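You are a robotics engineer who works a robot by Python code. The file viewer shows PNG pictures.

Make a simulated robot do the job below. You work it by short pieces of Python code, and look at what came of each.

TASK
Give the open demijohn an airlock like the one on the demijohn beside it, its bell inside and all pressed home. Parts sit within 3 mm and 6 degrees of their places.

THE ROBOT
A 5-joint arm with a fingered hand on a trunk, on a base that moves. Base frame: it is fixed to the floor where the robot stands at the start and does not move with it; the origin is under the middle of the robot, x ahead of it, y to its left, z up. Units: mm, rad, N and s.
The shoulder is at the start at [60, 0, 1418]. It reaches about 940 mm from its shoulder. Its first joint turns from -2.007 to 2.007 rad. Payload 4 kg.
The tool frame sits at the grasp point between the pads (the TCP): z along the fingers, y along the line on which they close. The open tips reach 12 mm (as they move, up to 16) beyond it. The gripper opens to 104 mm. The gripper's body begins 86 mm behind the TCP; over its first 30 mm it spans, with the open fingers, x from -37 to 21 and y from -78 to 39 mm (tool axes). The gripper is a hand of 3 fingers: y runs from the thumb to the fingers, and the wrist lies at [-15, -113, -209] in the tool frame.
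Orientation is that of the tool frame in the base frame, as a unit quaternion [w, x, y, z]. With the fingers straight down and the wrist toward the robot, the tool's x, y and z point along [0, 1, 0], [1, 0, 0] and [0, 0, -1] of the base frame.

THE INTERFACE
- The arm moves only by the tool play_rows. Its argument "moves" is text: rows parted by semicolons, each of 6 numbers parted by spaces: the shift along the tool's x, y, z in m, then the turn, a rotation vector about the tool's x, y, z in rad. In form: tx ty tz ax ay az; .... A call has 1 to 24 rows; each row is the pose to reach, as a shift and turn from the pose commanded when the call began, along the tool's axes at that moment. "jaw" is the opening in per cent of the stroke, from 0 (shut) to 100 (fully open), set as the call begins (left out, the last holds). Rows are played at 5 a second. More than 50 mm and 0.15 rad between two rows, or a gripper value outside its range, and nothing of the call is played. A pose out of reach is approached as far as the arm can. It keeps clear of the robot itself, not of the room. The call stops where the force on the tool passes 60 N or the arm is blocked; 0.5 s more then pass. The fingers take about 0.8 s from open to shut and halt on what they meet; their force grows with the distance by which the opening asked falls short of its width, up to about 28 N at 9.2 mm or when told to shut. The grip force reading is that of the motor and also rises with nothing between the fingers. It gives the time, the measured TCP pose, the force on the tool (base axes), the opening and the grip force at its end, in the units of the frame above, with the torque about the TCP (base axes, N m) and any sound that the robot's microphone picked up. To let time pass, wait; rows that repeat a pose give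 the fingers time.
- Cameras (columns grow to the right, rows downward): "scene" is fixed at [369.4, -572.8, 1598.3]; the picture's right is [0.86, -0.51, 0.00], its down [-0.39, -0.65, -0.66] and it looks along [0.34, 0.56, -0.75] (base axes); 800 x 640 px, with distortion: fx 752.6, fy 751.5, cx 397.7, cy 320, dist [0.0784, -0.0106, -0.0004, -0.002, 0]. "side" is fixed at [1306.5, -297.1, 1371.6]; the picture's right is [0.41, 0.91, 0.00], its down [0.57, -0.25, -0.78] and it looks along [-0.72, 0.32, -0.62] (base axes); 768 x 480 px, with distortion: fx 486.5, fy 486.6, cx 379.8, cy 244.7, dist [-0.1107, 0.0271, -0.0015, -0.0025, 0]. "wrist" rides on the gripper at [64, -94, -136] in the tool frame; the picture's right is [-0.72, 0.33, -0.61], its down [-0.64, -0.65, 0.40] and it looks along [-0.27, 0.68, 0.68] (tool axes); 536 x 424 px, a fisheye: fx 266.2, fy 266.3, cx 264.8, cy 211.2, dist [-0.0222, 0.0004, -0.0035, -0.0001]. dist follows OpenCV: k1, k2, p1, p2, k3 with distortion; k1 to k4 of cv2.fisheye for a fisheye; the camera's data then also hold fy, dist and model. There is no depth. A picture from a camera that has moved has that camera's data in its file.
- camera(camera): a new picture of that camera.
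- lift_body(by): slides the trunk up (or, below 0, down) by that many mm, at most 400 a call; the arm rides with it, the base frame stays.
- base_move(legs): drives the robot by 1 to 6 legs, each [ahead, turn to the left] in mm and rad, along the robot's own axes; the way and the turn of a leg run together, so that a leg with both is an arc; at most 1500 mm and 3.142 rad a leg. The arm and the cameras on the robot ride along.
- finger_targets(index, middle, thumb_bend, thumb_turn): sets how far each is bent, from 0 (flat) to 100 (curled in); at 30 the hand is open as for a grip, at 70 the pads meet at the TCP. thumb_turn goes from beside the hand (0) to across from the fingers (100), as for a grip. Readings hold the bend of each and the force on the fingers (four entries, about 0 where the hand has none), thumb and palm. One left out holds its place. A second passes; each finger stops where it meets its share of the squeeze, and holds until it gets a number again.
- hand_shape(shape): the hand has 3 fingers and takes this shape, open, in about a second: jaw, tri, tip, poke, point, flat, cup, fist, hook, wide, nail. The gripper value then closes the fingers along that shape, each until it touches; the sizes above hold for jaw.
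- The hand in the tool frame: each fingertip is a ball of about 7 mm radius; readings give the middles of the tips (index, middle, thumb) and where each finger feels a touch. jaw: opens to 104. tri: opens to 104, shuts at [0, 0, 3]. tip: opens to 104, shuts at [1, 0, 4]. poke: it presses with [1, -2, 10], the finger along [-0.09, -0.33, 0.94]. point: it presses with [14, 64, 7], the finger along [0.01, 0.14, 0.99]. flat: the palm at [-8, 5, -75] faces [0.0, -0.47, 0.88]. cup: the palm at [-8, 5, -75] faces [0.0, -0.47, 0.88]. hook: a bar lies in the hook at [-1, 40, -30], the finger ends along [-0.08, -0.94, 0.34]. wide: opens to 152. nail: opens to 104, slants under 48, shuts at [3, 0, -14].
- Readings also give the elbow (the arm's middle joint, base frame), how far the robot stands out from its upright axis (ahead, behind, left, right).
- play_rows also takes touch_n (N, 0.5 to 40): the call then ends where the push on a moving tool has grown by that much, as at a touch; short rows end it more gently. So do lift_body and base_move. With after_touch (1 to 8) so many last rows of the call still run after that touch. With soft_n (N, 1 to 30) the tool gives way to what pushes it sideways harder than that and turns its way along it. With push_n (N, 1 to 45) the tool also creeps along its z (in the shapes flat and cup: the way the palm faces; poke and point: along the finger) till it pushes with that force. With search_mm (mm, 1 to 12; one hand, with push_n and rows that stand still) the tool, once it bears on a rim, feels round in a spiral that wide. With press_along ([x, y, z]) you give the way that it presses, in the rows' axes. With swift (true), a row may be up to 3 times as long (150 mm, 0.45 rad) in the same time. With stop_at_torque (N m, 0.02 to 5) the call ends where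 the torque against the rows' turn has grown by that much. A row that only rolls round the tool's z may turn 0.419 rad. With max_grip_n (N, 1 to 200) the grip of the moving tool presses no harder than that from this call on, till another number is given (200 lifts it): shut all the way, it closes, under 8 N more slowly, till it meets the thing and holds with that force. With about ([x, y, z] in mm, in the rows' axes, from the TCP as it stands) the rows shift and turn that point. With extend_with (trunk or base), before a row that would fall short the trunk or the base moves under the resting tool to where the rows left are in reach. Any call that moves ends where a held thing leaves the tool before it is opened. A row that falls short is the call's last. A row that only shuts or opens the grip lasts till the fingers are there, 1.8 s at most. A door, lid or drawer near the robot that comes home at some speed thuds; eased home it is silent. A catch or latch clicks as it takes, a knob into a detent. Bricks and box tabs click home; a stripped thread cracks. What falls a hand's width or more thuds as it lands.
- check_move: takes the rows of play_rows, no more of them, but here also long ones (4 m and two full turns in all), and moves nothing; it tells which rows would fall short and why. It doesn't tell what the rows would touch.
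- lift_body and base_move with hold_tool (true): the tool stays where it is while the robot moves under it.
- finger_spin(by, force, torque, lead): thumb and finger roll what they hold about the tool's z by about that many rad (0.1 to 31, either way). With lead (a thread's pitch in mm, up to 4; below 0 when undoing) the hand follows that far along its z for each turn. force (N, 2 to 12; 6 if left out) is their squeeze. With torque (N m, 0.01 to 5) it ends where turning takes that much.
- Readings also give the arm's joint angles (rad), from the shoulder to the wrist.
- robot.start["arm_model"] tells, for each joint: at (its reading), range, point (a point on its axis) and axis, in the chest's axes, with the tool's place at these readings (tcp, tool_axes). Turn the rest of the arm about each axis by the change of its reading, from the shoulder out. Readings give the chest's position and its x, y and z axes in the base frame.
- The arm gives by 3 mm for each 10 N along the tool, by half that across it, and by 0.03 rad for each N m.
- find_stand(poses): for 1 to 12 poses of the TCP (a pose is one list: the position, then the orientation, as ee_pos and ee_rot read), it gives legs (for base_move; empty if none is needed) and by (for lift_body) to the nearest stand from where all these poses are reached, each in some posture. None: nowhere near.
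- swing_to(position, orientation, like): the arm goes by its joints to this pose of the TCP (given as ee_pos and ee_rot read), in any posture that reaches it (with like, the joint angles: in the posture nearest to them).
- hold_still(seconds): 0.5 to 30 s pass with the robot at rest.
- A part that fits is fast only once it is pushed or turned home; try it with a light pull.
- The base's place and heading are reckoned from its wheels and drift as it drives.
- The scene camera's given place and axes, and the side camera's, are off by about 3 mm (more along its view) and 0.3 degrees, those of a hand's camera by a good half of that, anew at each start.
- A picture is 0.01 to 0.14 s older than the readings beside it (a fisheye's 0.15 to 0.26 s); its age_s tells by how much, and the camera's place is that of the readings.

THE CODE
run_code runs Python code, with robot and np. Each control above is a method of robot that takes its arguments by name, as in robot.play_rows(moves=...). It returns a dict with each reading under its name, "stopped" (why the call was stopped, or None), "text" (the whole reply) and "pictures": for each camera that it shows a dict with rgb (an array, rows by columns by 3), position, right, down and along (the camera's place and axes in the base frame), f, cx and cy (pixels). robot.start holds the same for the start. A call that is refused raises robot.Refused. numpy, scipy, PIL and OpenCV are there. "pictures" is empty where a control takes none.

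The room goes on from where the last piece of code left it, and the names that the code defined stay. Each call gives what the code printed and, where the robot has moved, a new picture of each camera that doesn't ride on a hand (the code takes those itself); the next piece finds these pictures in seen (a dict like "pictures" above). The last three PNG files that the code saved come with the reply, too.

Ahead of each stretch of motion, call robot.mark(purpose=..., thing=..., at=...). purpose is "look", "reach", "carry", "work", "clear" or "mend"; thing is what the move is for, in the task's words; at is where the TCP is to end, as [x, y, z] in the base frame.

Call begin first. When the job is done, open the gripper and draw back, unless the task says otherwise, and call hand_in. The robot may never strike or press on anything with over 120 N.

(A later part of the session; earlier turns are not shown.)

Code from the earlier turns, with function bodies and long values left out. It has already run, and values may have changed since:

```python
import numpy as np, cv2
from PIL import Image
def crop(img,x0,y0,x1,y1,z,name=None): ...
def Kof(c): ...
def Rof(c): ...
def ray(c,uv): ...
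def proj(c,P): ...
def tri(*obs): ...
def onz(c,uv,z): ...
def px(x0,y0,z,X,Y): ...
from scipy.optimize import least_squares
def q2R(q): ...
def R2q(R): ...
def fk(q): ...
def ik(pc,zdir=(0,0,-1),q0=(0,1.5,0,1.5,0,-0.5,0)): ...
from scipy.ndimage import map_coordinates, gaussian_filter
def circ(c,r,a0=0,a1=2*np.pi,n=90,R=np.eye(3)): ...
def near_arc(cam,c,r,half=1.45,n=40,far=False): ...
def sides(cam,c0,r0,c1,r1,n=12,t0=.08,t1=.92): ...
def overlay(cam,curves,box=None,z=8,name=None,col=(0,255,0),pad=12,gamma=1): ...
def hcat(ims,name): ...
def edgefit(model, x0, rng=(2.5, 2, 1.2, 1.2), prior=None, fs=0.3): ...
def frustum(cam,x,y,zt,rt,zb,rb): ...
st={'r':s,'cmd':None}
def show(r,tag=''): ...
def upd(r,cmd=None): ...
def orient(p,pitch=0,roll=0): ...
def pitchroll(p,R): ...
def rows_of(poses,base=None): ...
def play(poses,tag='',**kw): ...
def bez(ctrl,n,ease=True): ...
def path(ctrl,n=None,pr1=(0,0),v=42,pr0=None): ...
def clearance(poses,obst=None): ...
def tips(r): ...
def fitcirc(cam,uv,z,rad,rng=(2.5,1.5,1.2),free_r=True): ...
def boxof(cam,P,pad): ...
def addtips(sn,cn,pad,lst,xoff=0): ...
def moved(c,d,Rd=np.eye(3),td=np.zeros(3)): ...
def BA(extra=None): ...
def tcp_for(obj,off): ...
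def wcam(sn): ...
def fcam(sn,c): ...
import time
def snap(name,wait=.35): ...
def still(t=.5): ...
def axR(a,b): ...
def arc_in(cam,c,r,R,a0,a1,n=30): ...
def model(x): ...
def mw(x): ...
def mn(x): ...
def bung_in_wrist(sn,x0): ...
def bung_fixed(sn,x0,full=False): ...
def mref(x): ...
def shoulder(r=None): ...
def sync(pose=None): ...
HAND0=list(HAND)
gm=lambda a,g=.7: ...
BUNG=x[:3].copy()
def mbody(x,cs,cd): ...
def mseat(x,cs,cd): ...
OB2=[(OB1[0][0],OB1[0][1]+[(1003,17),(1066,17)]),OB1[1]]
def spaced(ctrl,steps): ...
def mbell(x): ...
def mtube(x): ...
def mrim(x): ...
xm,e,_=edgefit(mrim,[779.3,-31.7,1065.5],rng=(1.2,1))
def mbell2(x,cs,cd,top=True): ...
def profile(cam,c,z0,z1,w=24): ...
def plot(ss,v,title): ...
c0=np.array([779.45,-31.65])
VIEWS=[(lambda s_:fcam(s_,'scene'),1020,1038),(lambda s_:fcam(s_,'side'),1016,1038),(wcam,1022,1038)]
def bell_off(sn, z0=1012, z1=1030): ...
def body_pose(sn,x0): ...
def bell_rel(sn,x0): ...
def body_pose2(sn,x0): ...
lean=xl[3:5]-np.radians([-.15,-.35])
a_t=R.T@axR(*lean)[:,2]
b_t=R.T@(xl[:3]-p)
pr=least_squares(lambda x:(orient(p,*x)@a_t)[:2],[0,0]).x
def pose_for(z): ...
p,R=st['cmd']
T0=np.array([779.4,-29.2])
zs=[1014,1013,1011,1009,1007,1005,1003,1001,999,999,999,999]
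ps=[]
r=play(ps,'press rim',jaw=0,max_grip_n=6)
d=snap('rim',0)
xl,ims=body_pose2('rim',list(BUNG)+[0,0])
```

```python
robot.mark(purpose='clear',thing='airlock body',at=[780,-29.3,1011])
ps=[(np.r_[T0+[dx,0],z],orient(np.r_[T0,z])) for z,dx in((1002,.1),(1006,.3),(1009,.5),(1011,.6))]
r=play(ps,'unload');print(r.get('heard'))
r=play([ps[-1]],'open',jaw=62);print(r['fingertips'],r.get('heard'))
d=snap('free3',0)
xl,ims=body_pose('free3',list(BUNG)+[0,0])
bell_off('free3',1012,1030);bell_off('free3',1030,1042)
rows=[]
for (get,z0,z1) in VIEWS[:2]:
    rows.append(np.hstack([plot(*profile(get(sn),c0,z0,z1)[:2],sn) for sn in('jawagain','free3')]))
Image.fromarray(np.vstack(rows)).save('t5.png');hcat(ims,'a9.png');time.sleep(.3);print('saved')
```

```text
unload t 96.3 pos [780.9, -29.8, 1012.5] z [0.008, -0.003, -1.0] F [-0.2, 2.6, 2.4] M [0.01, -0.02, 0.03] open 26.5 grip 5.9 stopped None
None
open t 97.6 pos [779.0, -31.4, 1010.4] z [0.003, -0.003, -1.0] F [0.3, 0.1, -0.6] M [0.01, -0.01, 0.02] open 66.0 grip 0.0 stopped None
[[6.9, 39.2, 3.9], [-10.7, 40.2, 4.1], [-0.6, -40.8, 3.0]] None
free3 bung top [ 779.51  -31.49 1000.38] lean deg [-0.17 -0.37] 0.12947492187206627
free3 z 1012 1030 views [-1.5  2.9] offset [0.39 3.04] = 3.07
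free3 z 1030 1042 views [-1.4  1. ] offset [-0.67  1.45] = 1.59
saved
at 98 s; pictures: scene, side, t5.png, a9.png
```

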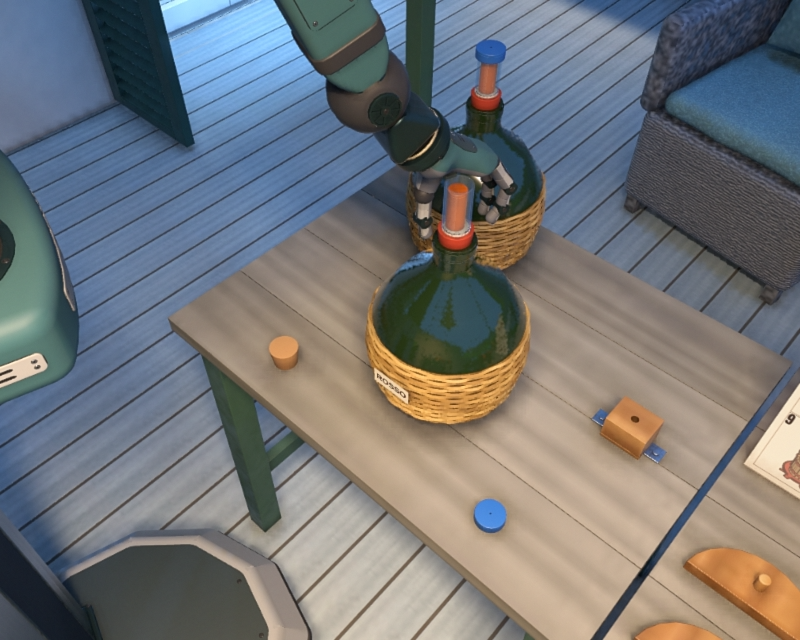

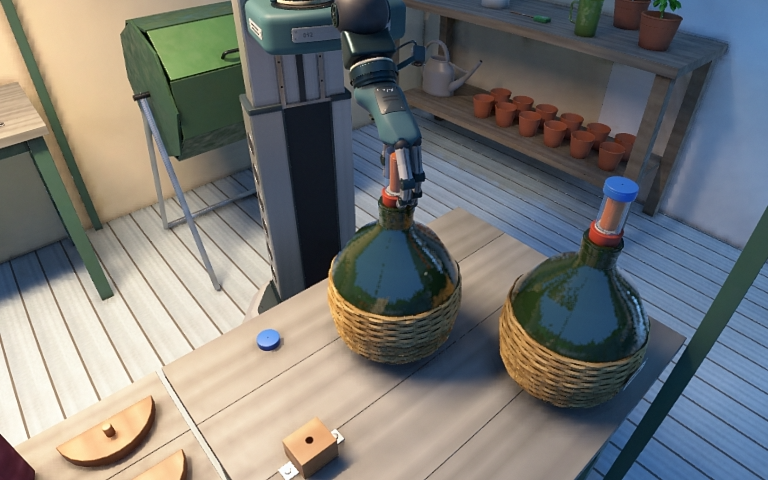

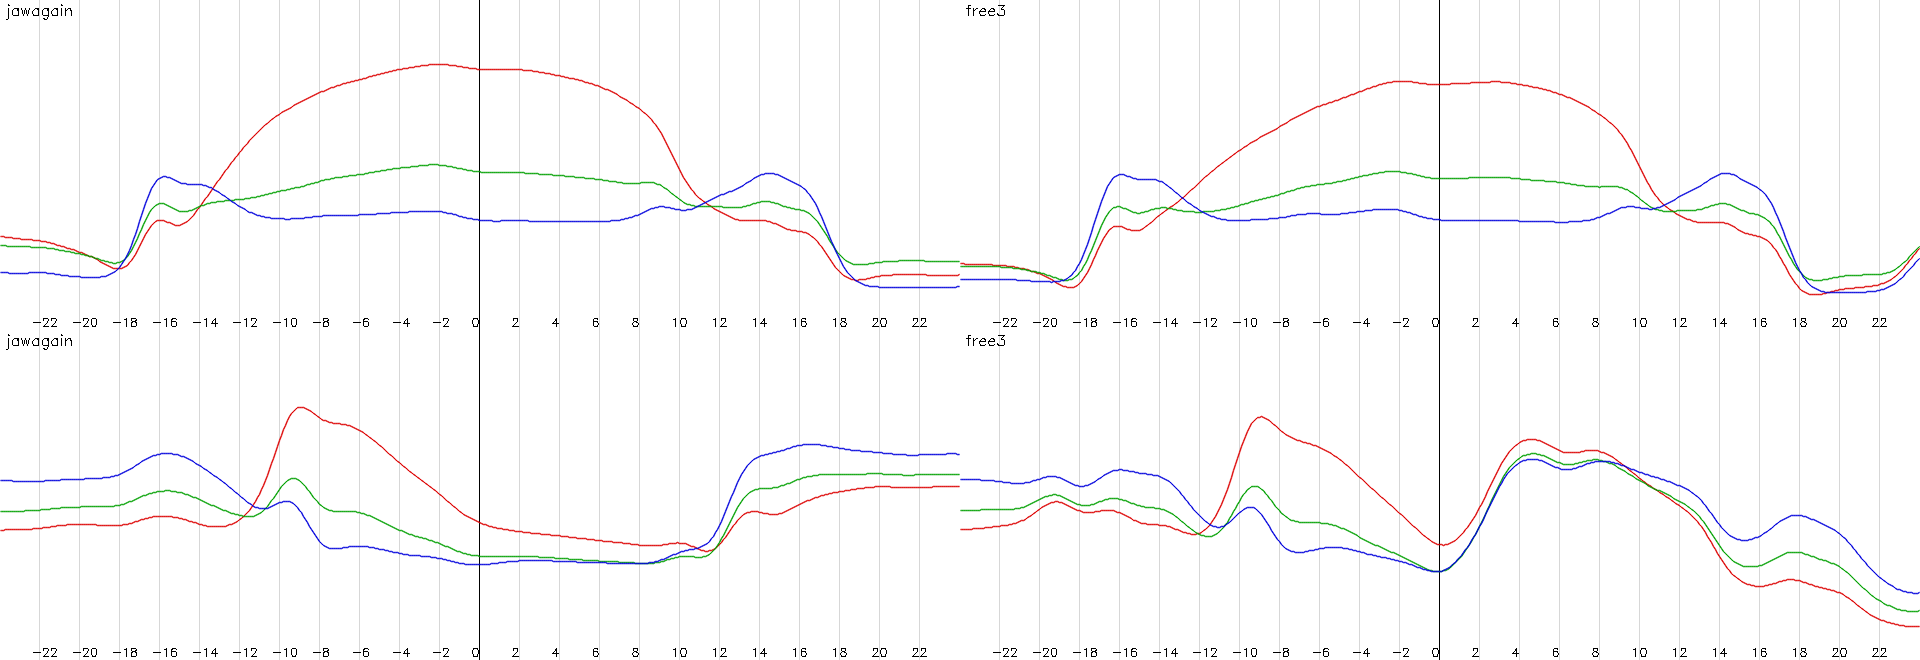

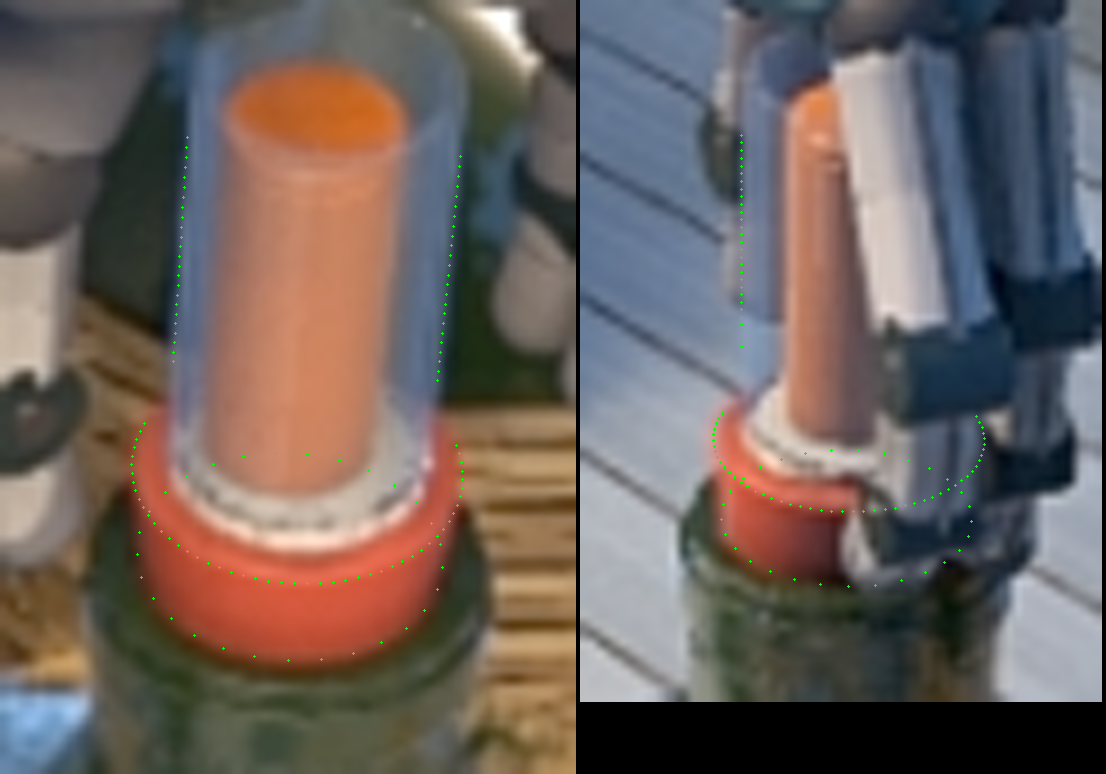

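```python
sync()
CAP=np.array([710.,-245.9,712.])
g=tcp_for(CAP,(-2.2,0,0));g[2]=717;print(g)
HAND=HAND0[:-1]
p,R=st['cmd']
ps=[(p+[0,0,dz],R) for dz in(10,30,54,74)]
ctrl=[p+[0,0,74],p+[0,0,125],(755,-190,1120),g+[0,-8,280],g+[0,0,110],g]
ps+=spaced(ctrl,[22,30,38,42,44,44,44,44,44,40,36,32,26,20,14,7])
print(clearance(ps[4:],OB2),clearance(ps[-8:],OB2));print(np.array([q for q,_ in ps])[3:])
chk=robot.check_move(moves=rows_of(ps))['text'];print(chk)
assert chk.startswith('every row') and clearance(ps[4:],OB2)[0]>20
robot.mark(purpose='reach',thing='blue cap',at=[g[0],g[1],711.5])
r=play(ps+[ps[-1]]*2,'at cap');print(r['fingertips'],r.get('heard'))
d=snap('atcap',0)
cv=[circ(CAP,20.4,n=50),tips(r)]
hcat([overlay(wcam('atcap'),cv,z=4,pad=30,gamma=.7)]+[overlay(fcam('atcap',c),cv,z=7,pad=25,gamma=.7) for c in('scene','side')],'b1.png')
cw=wcam('atcap')
for z in(710,712,714):
    x,e,_=edgefit(lambda x:[(cw,arc_in(cw,(x[0],x[1],z),x[2],np.eye(3),-3.3,.3,60))],[CAP[0],CAP[1],20.4],rng=(4,2.5,1.2));print(z,x,e,q2R(r['ee_rot']).T@(np.r_[x[:2],z]-r['ee_pos']))
time.sleep(.3);print('saved')
```

```text
sync [-0.02 -0.54  0.  ]
[ 711.13 -244.01  717.  ]
scale 0.9964022426811567
(30.6, 15, (64, -94, -136)) (30.6, 7, (64, -94, -136))
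[[ 779.98  -29.74 1085.  ]
 [ 777.99  -41.05 1102.32]
 [ 772.17  -69.58 1107.3 ]
 [ 763.64 -105.31 1098.79]
 [ 753.91 -140.52 1078.6 ]
 [ 744.13 -171.41 1049.2 ]
 [ 735.34 -195.86 1013.96]
 [ 727.87 -214.23  974.91]
 [ 721.85 -227.3   933.53]
 [ 717.29 -235.95  890.81]
 [ 714.34 -240.74  851.36]
 [ 712.58 -243.08  815.61]
 [ 711.65 -243.98  783.75]
 [ 711.27 -244.15  757.85]
 [ 711.15 -244.08  737.92]
 [ 711.13 -244.03  723.97]
 [ 711.13 -244.01  717.  ]]
every row is in reach
fingertips at the last pose, as now bent (base frame): [[749.0, -260.0, 714.0], [740.0, -275.0, 714.0], [676.0, -224.0, 714.0]]
at cap t 102.0 pos [713.4, -244.9, 716.3] z [0.0, 0.0, -1.0] F [0.2, -0.3, -0.2] M [-0.01, 0.03, -0.01] open 66.2 grip 0.0 stopped None
[[6.9, 39.2, 3.9], [-10.7, 40.2, 4.1], [-0.6, -40.8, 3.0]] None
710 [ 711.42 -248.1    20.34] 0.09760149153644646 [-3.76 -0.05  6.3 ]
712 [ 710.78 -246.61   20.05] 0.09912151676306262 [-2.82 -1.36  4.3 ]
714 [ 710.13 -245.14   19.77] 0.10153159504947888 [-1.9  -2.68  2.3 ]
saved
at 102 s; pictures: scene, side, b1.png
```

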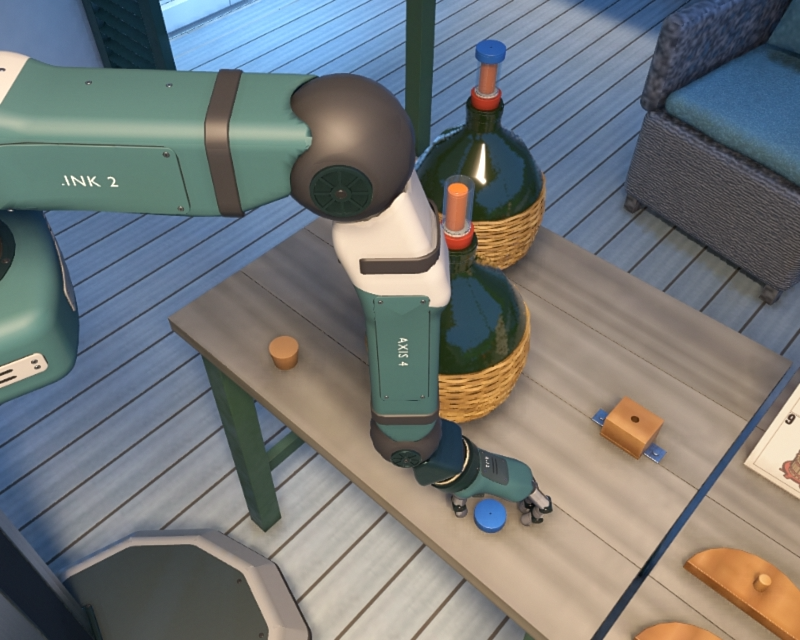

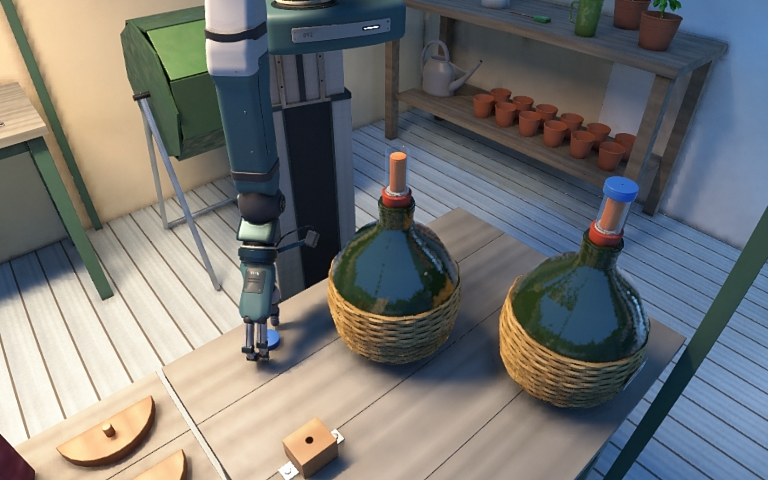

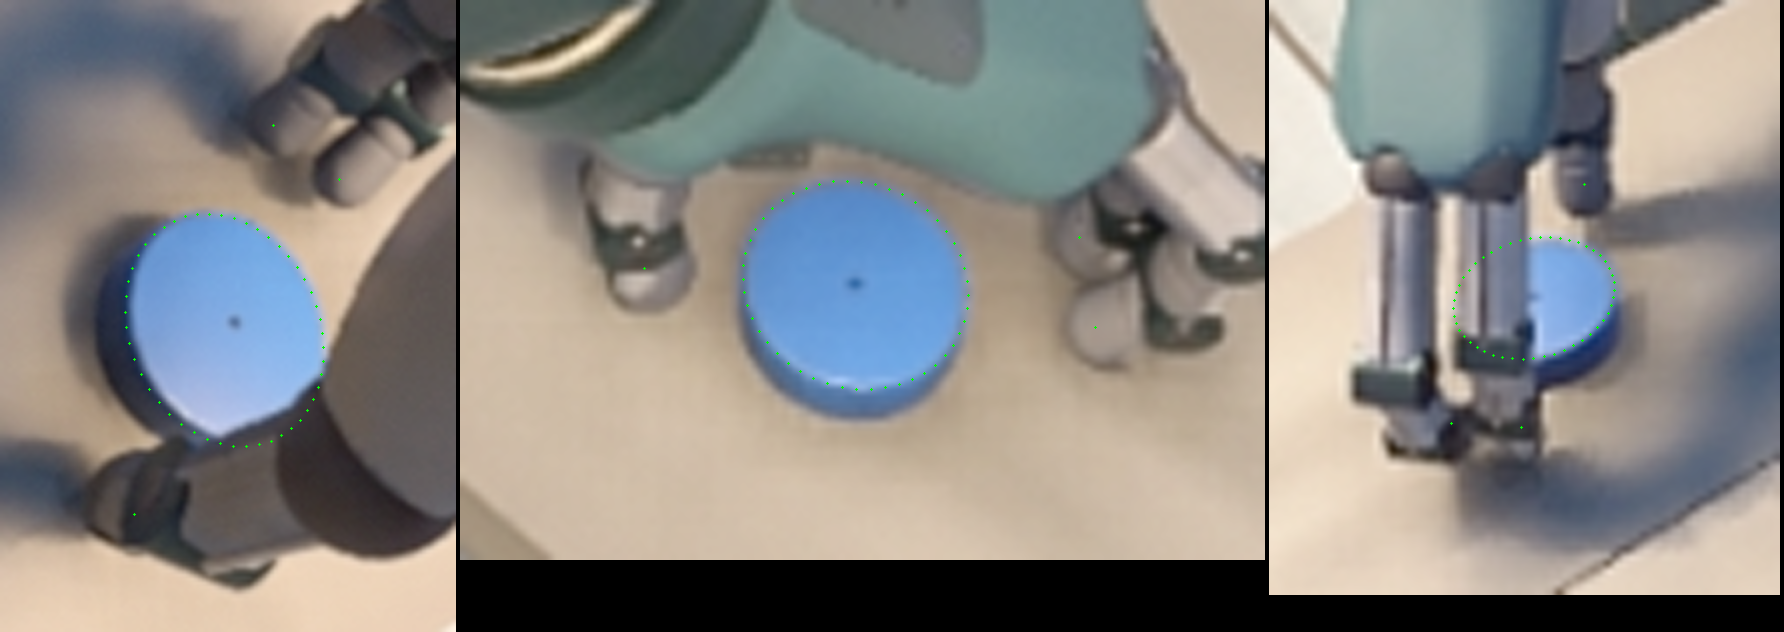

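```python
p,R=st['cmd'];q=p+R@[-.5,-1.2,0]
ps=[(q+[0,0,-dz],orient(q)) for dz in(2,3.5,5,6.2,7.4,8.6,9.8,11)]+[(q+[0,0,-10.2],orient(q))]
r=play(ps,'feel',touch_n=2,after_touch=1);print(r['fingertips'],r.get('touch'),r['finger forces'])
st['cmd']=(np.r_[q[:2],r['ee_pos'][2]],orient(q));sync();print(st['cmd'][0])
assert r['ee_pos'][2]<713.5
r=play([st['cmd']]*9,'grip',jaw=0,max_grip_n=20);print(r['fingertips'],r.get('touch'),r['finger forces'],r.get('mean force'))
d=snap('gripcap',0)
cv=[circ(CAP,20.4,n=50),tips(r)]
hcat([overlay(wcam('gripcap'),cv,z=4,pad=30,gamma=.7)]+[overlay(fcam('gripcap',c),cv,z=7,pad=25,gamma=.7) for c in('scene','side')],'b2.png');time.sleep(.3);print('saved')
```

```text
feel t 103.9 pos [711.0, -245.2, 713.3] z [0.0, 0.0, -1.0] F [0.4, 0.7, -0.4] M [0.02, 0.0, 0.0] open 64.8 grip 0.0 stopped None
[[6.3, 38.2, 2.8], [-10.7, 40.2, 4.1], [-0.6, -40.8, 3.0]] None [0.1, 0.0, 0.0, 0.0, 0.2, 0.0]
sync [ 0.61 -1.28 -0.33]
[ 710.46 -245.1   712.97]
grip t 106.8 pos [710.9, -245.2, 713.3] z [0.0, 0.0, -1.0] F [0.6, 0.1, -0.2] M [0.02, 0.01, 0.03] open 33.8 grip 14.4 stopped None
[[5.7, 22.4, 4.1], [-11.7, 23.9, 4.3], [-0.9, -26.0, 2.8]] [[4.7, 18.9, 3.2], [-9.6, 18.0, 3.3], [-0.4, -20.7, 2.2]] [8.9, 4.9, 0.0, 0.0, 13.4, 0.0] [-0.1, 0.05, 0.12]
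saved
at 107 s; pictures: scene, side, b2.png
```

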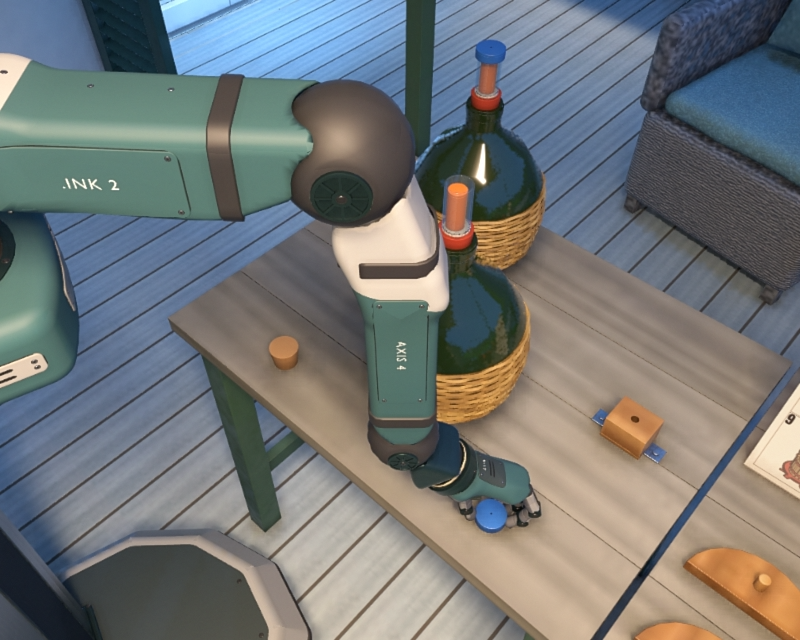

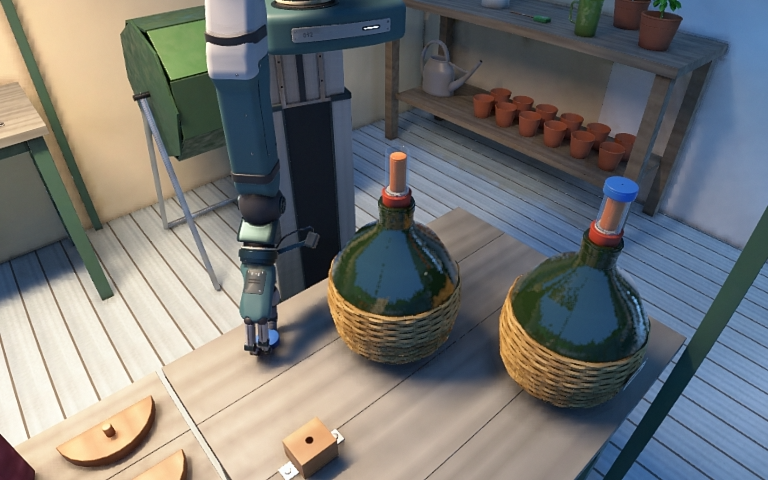

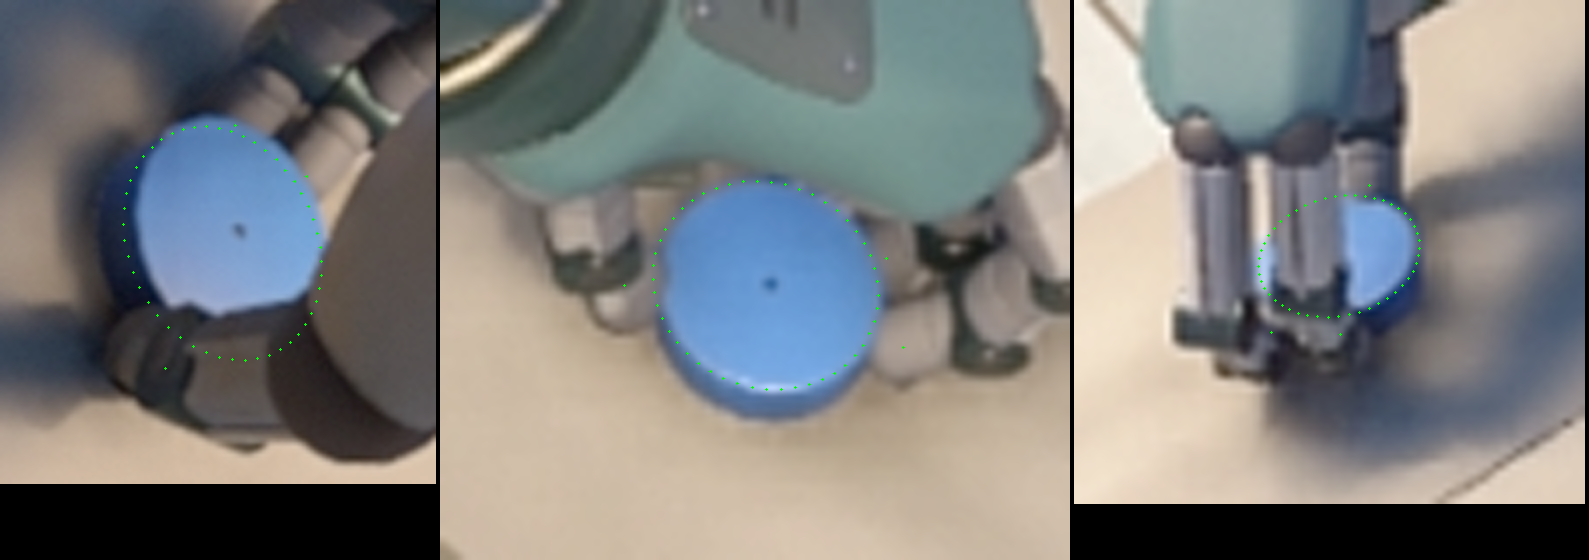

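```python
g=tcp_for([779.4,-31.8,1065.7],(-3.2,0.3,0));g[2]=1089
p,R=st['cmd']
ps=spaced([p,p+[0,0,230],(730,-225,1140),g+[-5,-22,80],g],[5,10,18,26,33,38,41,41,41,41,40,38,35,31,27,22,17,11,6])
HAND=HAND0[:-1]+[((-3,0,6),8),((-3,14,6),8),((-3,-14,6),8),((11,0,6),8),((-17,0,6),8)]
print(clearance(ps[:-3],OB2),clearance(ps,OB2));print(np.array([q for q,_ in ps])[-7:])
chk=robot.check_move(moves=rows_of(ps))['text'];print(chk)
assert chk.startswith('every row') and clearance(ps[:-3],OB2)[0]>15
robot.mark(purpose='carry',thing='blue cap onto the airlock body',at=[g[0],g[1],1066])
r=play(ps+[ps[-1]]*2,'over body');print(r['fingertips'],r.get('touch'),r['finger forces'],r.get('heard'))
d=snap('caphover',0)
hcat([crop(gm(d['scene']['rgb'],.9),425,135,500,255,8),crop(gm(d['side']['rgb']),372,110,427,215,9),crop(gm(d['wrist']['rgb']),170,215,310,335,6)],'b3.png');time.sleep(.3);print('saved')
```

```text
scale 1.0699760625168884
(31.9, 0, (64, -94, -136)) (9.0, 18, (-3, 0, 6))
[[ 752.56 -128.31 1112.05]
 [ 761.05  -98.62 1123.81]
 [ 768.6   -70.92 1124.89]
 [ 774.19  -49.56 1117.17]
 [ 777.5   -36.43 1105.18]
 [ 778.89  -30.67 1095.05]
 [ 779.38  -28.59 1089.  ]]
every row is in reach
fingertips at the last pose, as now bent (base frame): [[802.0, -23.0, 1085.0], [801.0, -40.0, 1085.0], [753.0, -25.0, 1086.0]]
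over body t 111.1 pos [779.6, -26.7, 1088.2] z [-0.001, -0.001, -1.0] F [0.7, -0.1, 0.1] M [-0.03, 0.02, 0.0] open 31.6 grip 14.1 stopped None
[[5.7, 22.1, 3.9], [-10.8, 21.5, 3.8], [1.0, -25.5, 3.3]] [[4.8, 18.4, 3.1], [-9.7, 18.5, 3.2], [-1.8, -21.7, 2.5]] [8.8, 5.2, 0.0, 0.0, 13.1, 0.1] None
saved
at 111 s; pictures: scene, side, b3.png
```

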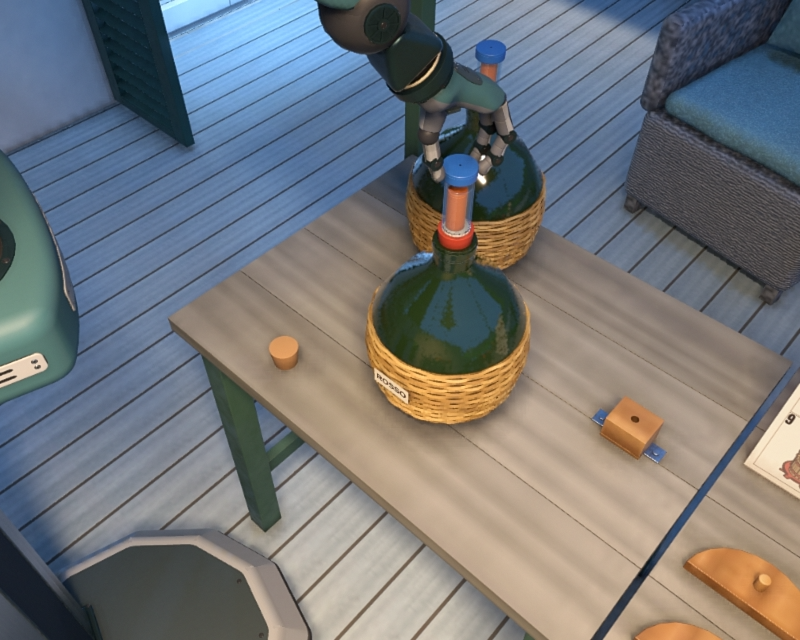

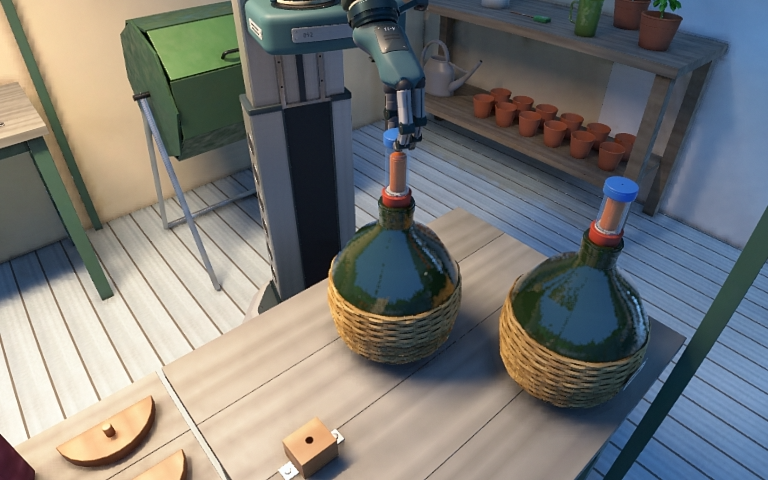

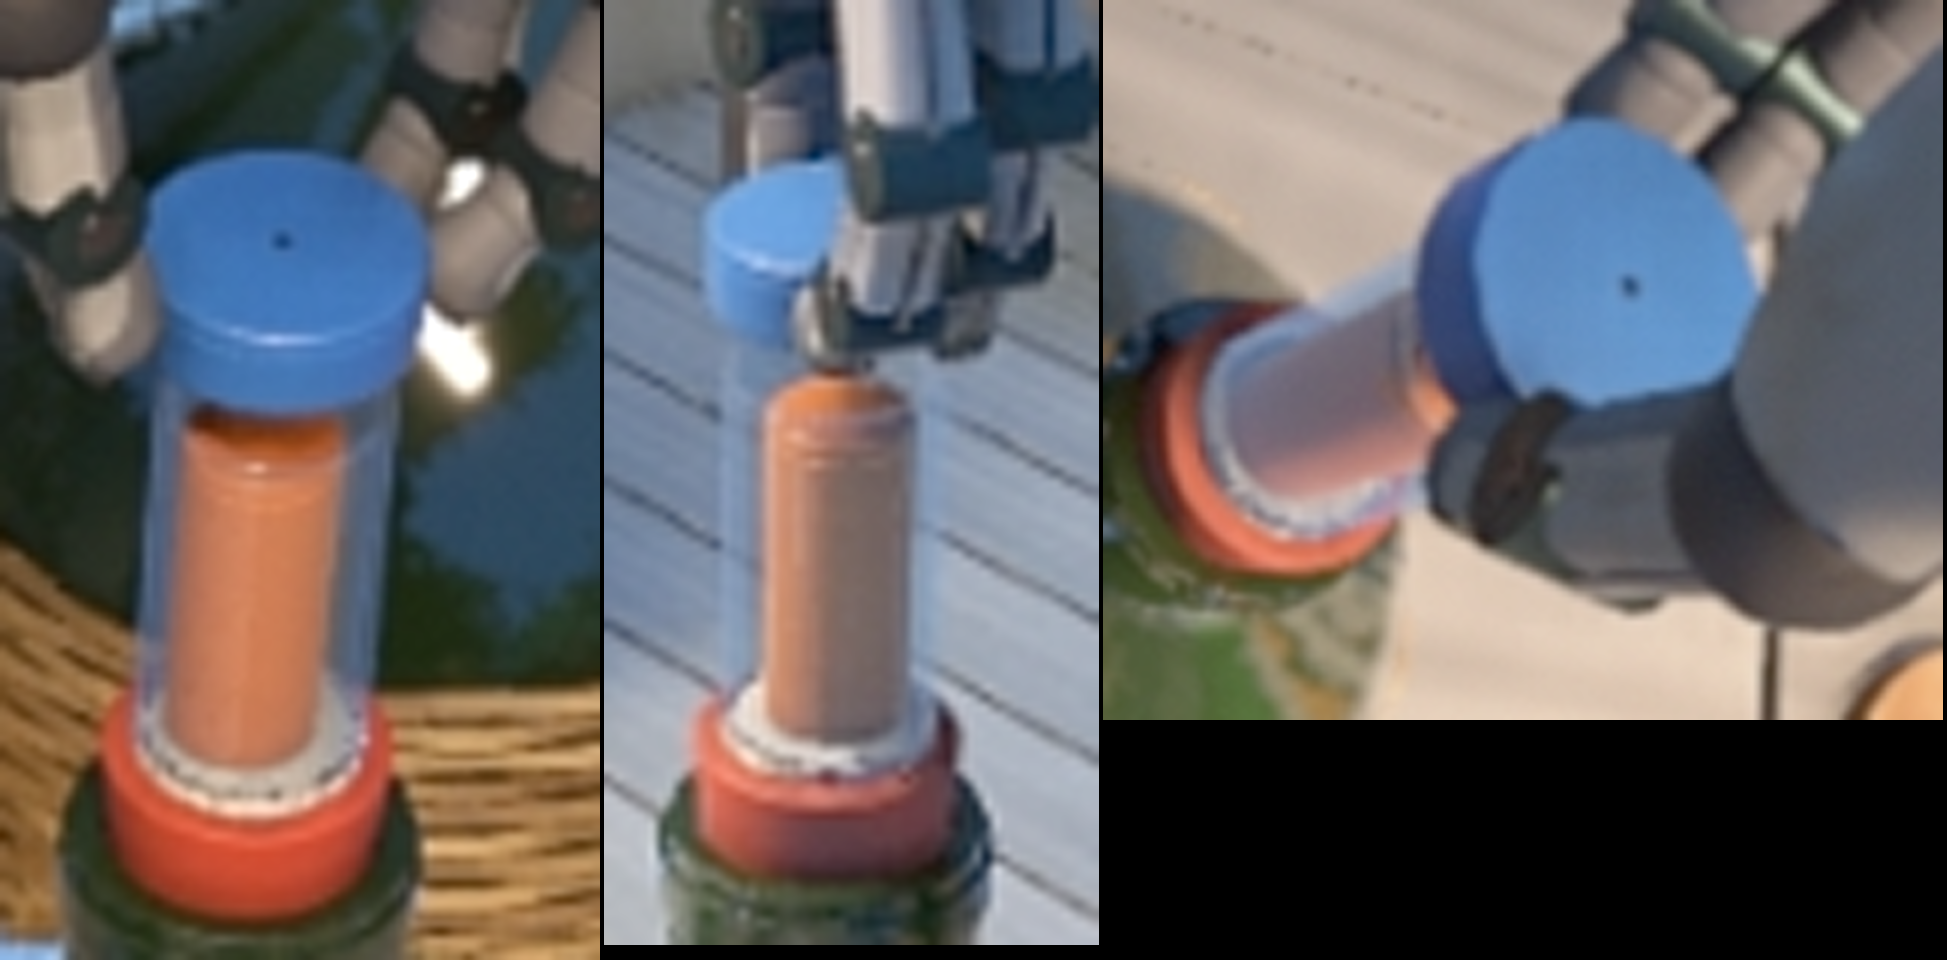

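```python
cs,cd=fcam('caphover','scene'),fcam('caphover','side')
def mcap(x,cs,cd,full=False):
    R=axR(x[3],x[4]);t=x[:3];a=R[:,2];rc=20.5
    o=[(cs,arc_in(cs,t,rc,R,1.75,4.3,40)),(cs,arc_in(cs,t-13*a,rc,R,-1.0,1.4))]
    if full:o+=[(cd,arc_in(cd,t,rc,R,1.7,4.6,40)),(cd,arc_in(cd,t-13*a,rc,R,-1.4,1.4))]
    else:o+=[(cd,arc_in(cd,t,rc,R,-3.1,-1.6,25)),(cd,arc_in(cd,t-13*a,rc,R,-1.55,-.45,18))]
    return o
hs=px(425,135,8,282.5,240.5);hw=px(170,215,6,1630-1103,287)
P,e=tri((cs,hs),(wcam('caphover'),hw));print('vent hole scene+wrist',P,e)
xc,e,_=edgefit(lambda x:mcap(x,cs,cd),[779.4,-31.5,1090,0,0],rng=(3,2,1.2,1.0),prior=lambda x:np.r_[(proj(cs,x[:3])-hs)*4,x[3:]*8]);print('cap top',xc[:3],np.degrees(xc[3:]),e,'bottom',xc[:3]-13*axR(*xc[3:])[:,2])
xl,_=body_pose('caphover',list(BUNG)+[0,0]);print('rim',xl[:2]+65*xl[3:],xm)
bell_off('caphover',1012,1030);bell_off('caphover',1026,1040)
hcat([overlay(cam,[k for c,k in mcap(xc,cs,cd) if c is cam]+[circ(xc[:3],20.5,n=40),circ(xm,17.1,n=30)],z=14,pad=8,gamma=.8) for cam in(cs,cd)],'b4.png')
```

```text
vent hole scene+wrist [ 779.72  -29.47 1090.  ] [0.37, 0.37]
cap top [ 779.72  -29.8  1090.15] [ 0.41 -0.49] 0.11086984597487393 bottom [ 779.63  -29.69 1077.15]
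caphover bung top [ 779.45  -31.58 1000.47] lean deg [-0.12 -0.28] 0.10135133951093606
rim [779.31 -31.9 ] [ 779.4   -31.88 1065.67]
caphover z 1012 1030 views [-1.6  1.2] offset [-0.73  1.7 ] = 1.85
caphover z 1026 1040 views [-1.4  1. ] offset [-0.67  1.45] = 1.59
at 111 s; pictures: b4.png
```

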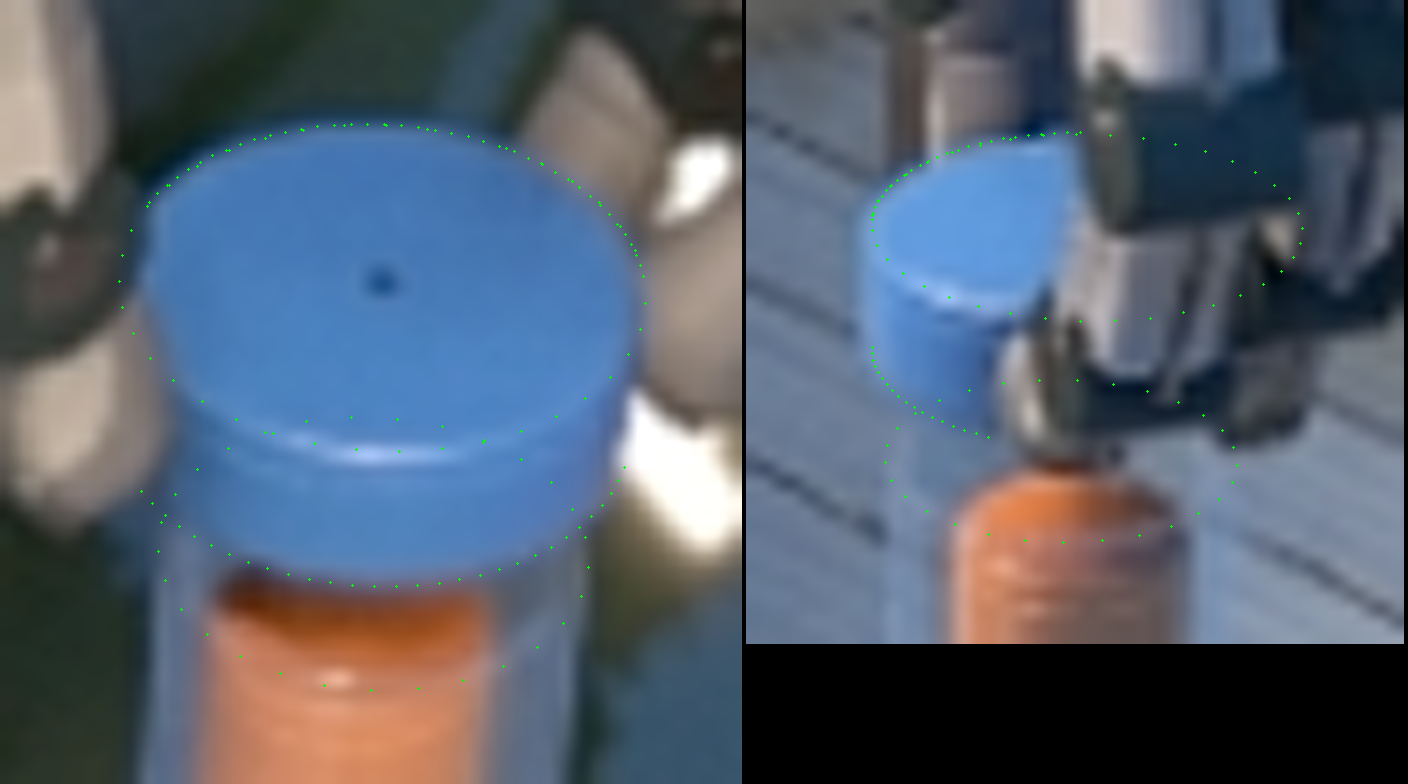

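```python
def cap_meas(sn,z):
    cs,cd=fcam(sn,'scene'),fcam(sn,'side');g_=gaussian_filter(cs['rgb'].astype(float).sum(-1),.6)
    u0=proj(cs,[779.5,-31,z]);x0,y0=int(round(u0[0])),int(round(u0[1]));w=g_[y0-4:y0+5,x0-4:x0+5];j,i=np.unravel_index(w.argmin(),w.shape)
    w=g_[y0-4+j-2:y0-4+j+3,x0-4+i-2:x0-4+i+3];w=np.clip(np.median(w)-w,0,None);yy,xx=np.mgrid[-2:3,-2:3]
    hs=np.array([x0-4+i+(w*xx).sum()/w.sum(),y0-4+j+(w*yy).sum()/w.sum()])
    xc,e,_=edgefit(lambda x:mcap(x,cs,cd),[779.5,-31,z,0,0],rng=(3,2,1.2,1.0),prior=lambda x:np.r_[(proj(cs,x[:3])-hs)*4,x[3:]*8])
    ss,v,t=profile(cd,c0,xc[2]-10,xc[2]-3,w=26);gr=np.linalg.norm(np.gradient(v,axis=0),axis=1);m=(ss>-24)&(ss<-17);le=ss[m][gr[m].argmax()]
    print(sn,'cap top',xc[:3],np.degrees(xc[3:]),'e',round(e,2),'side-view left edge',round(le,2),'-> centre',round(le+20.5,2),'fit says',round(float(t@(xc[:2]-c0)),2))
    return xc,[overlay(cam,[k for c,k in mcap(xc,cs,cd) if c is cam]+[circ(xm,17.1,n=30)],z=14,pad=8,gamma=.8) for cam in(cs,cd)]
xc,_=cap_meas('caphover',1090.1)
p,R=st['cmd'];q=p+[-.35,-1.9,0]
ps=[(q+[0,0,-dz],orient(q)) for dz in(2.5,5.5,8,9,9,9)]
r=play(ps,'near');d=snap('capnear',0)
xc,ims=cap_meas('capnear',1081.1);hcat(ims,'b5.png');time.sleep(.3);print('saved')
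```

```text
caphover cap top [ 779.74  -29.79 1090.14] [ 0.42 -0.55] e 0.1 side-view left edge -19.8 -> centre 0.7 fit says 1.79
near t 112.4 pos [778.6, -29.9, 1078.9] z [-0.0, -0.003, -1.0] F [-0.7, 1.1, 0.6] M [0.0, 0.0, 0.0] open 31.6 grip 14.0 stopped None
capnear cap top [ 779.09  -31.04 1081.5 ] [ 0.24 -0.49] e 0.14 side-view left edge -20.9 -> centre -0.4 fit says 0.38
saved
at 112 s; pictures: scene, side, b5.png
```

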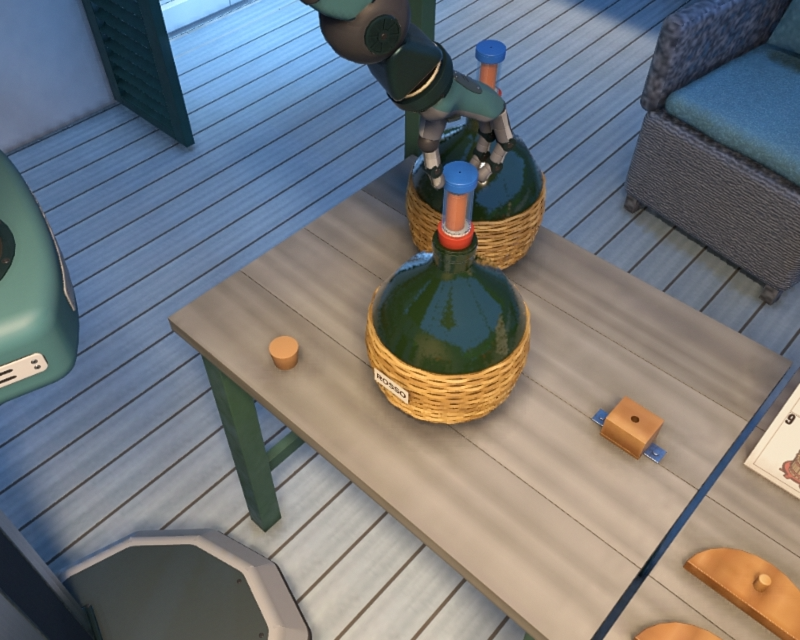

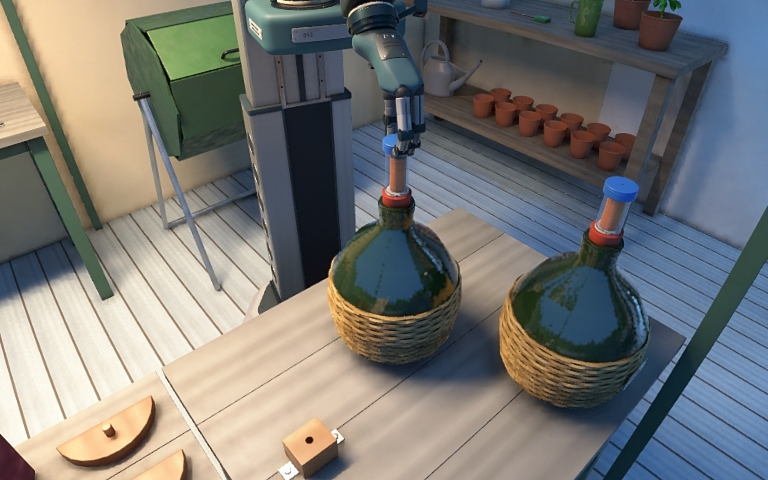

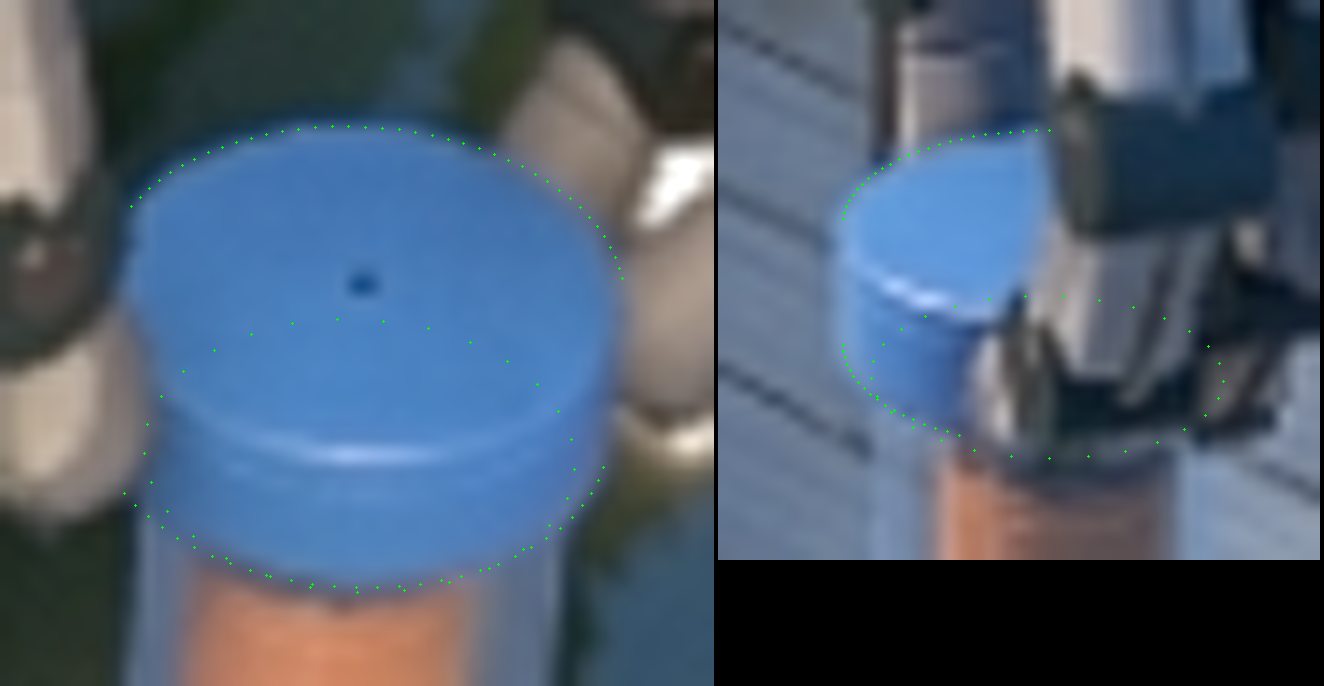

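```python
p,R=st['cmd'];q=p+[.45,-.65,0];Q=q.copy()
ps=[(q+[0,0,-dz],orient(q)) for dz in(.7,1.8,3,4.5,6,7.5,9,10.5,11.7,12.8,13.8,14.8)]
r=play(ps,'cap on',touch_n=3);print(r['fingertips'],r.get('touch'),r['finger forces'],r.get('heard'),Q)
d=snap('capon',0)
xc,ims=cap_meas('capon',1081.5+r['ee_pos'][2]-1078.9);xl,_=body_pose('capon',list(BUNG)+[0,0]);hcat(ims,'b6.png');time.sleep(.3);print('saved')
```

```text
cap on t 115.2 pos [778.8, -30.4, 1068.3] z [-0.0, -0.003, -1.0] F [0.5, 0.4, 0.7] M [0.02, 0.02, -0.02] open 32.0 grip 16.2 stopped stopped in row 11: the force on the tool changed by as much as was asked; the commanded pose now lies on the row's line, as far along as the tool got
[[5.7, 20.7, 2.7], [-10.0, 22.9, 2.2], [-1.1, -25.7, 3.0]] [[4.8, 18.2, 2.3], [-8.9, 18.3, 2.6], [-1.9, -20.5, 1.8]] [10.1, 7.1, 0.1, 0.0, 15.6, 0.0] None [ 779.48  -31.14 1080.  ]
capon cap top [ 779.97  -31.7  1069.62] [0.57 0.35] e 0.17 side-view left edge -21.2 -> centre -0.7 fit says 0.19
capon bung top [ 779.44  -31.61 1000.49] lean deg [-0.1  -0.33] 0.10075068251059788
saved
at 115 s; pictures: scene, side, b6.png
```

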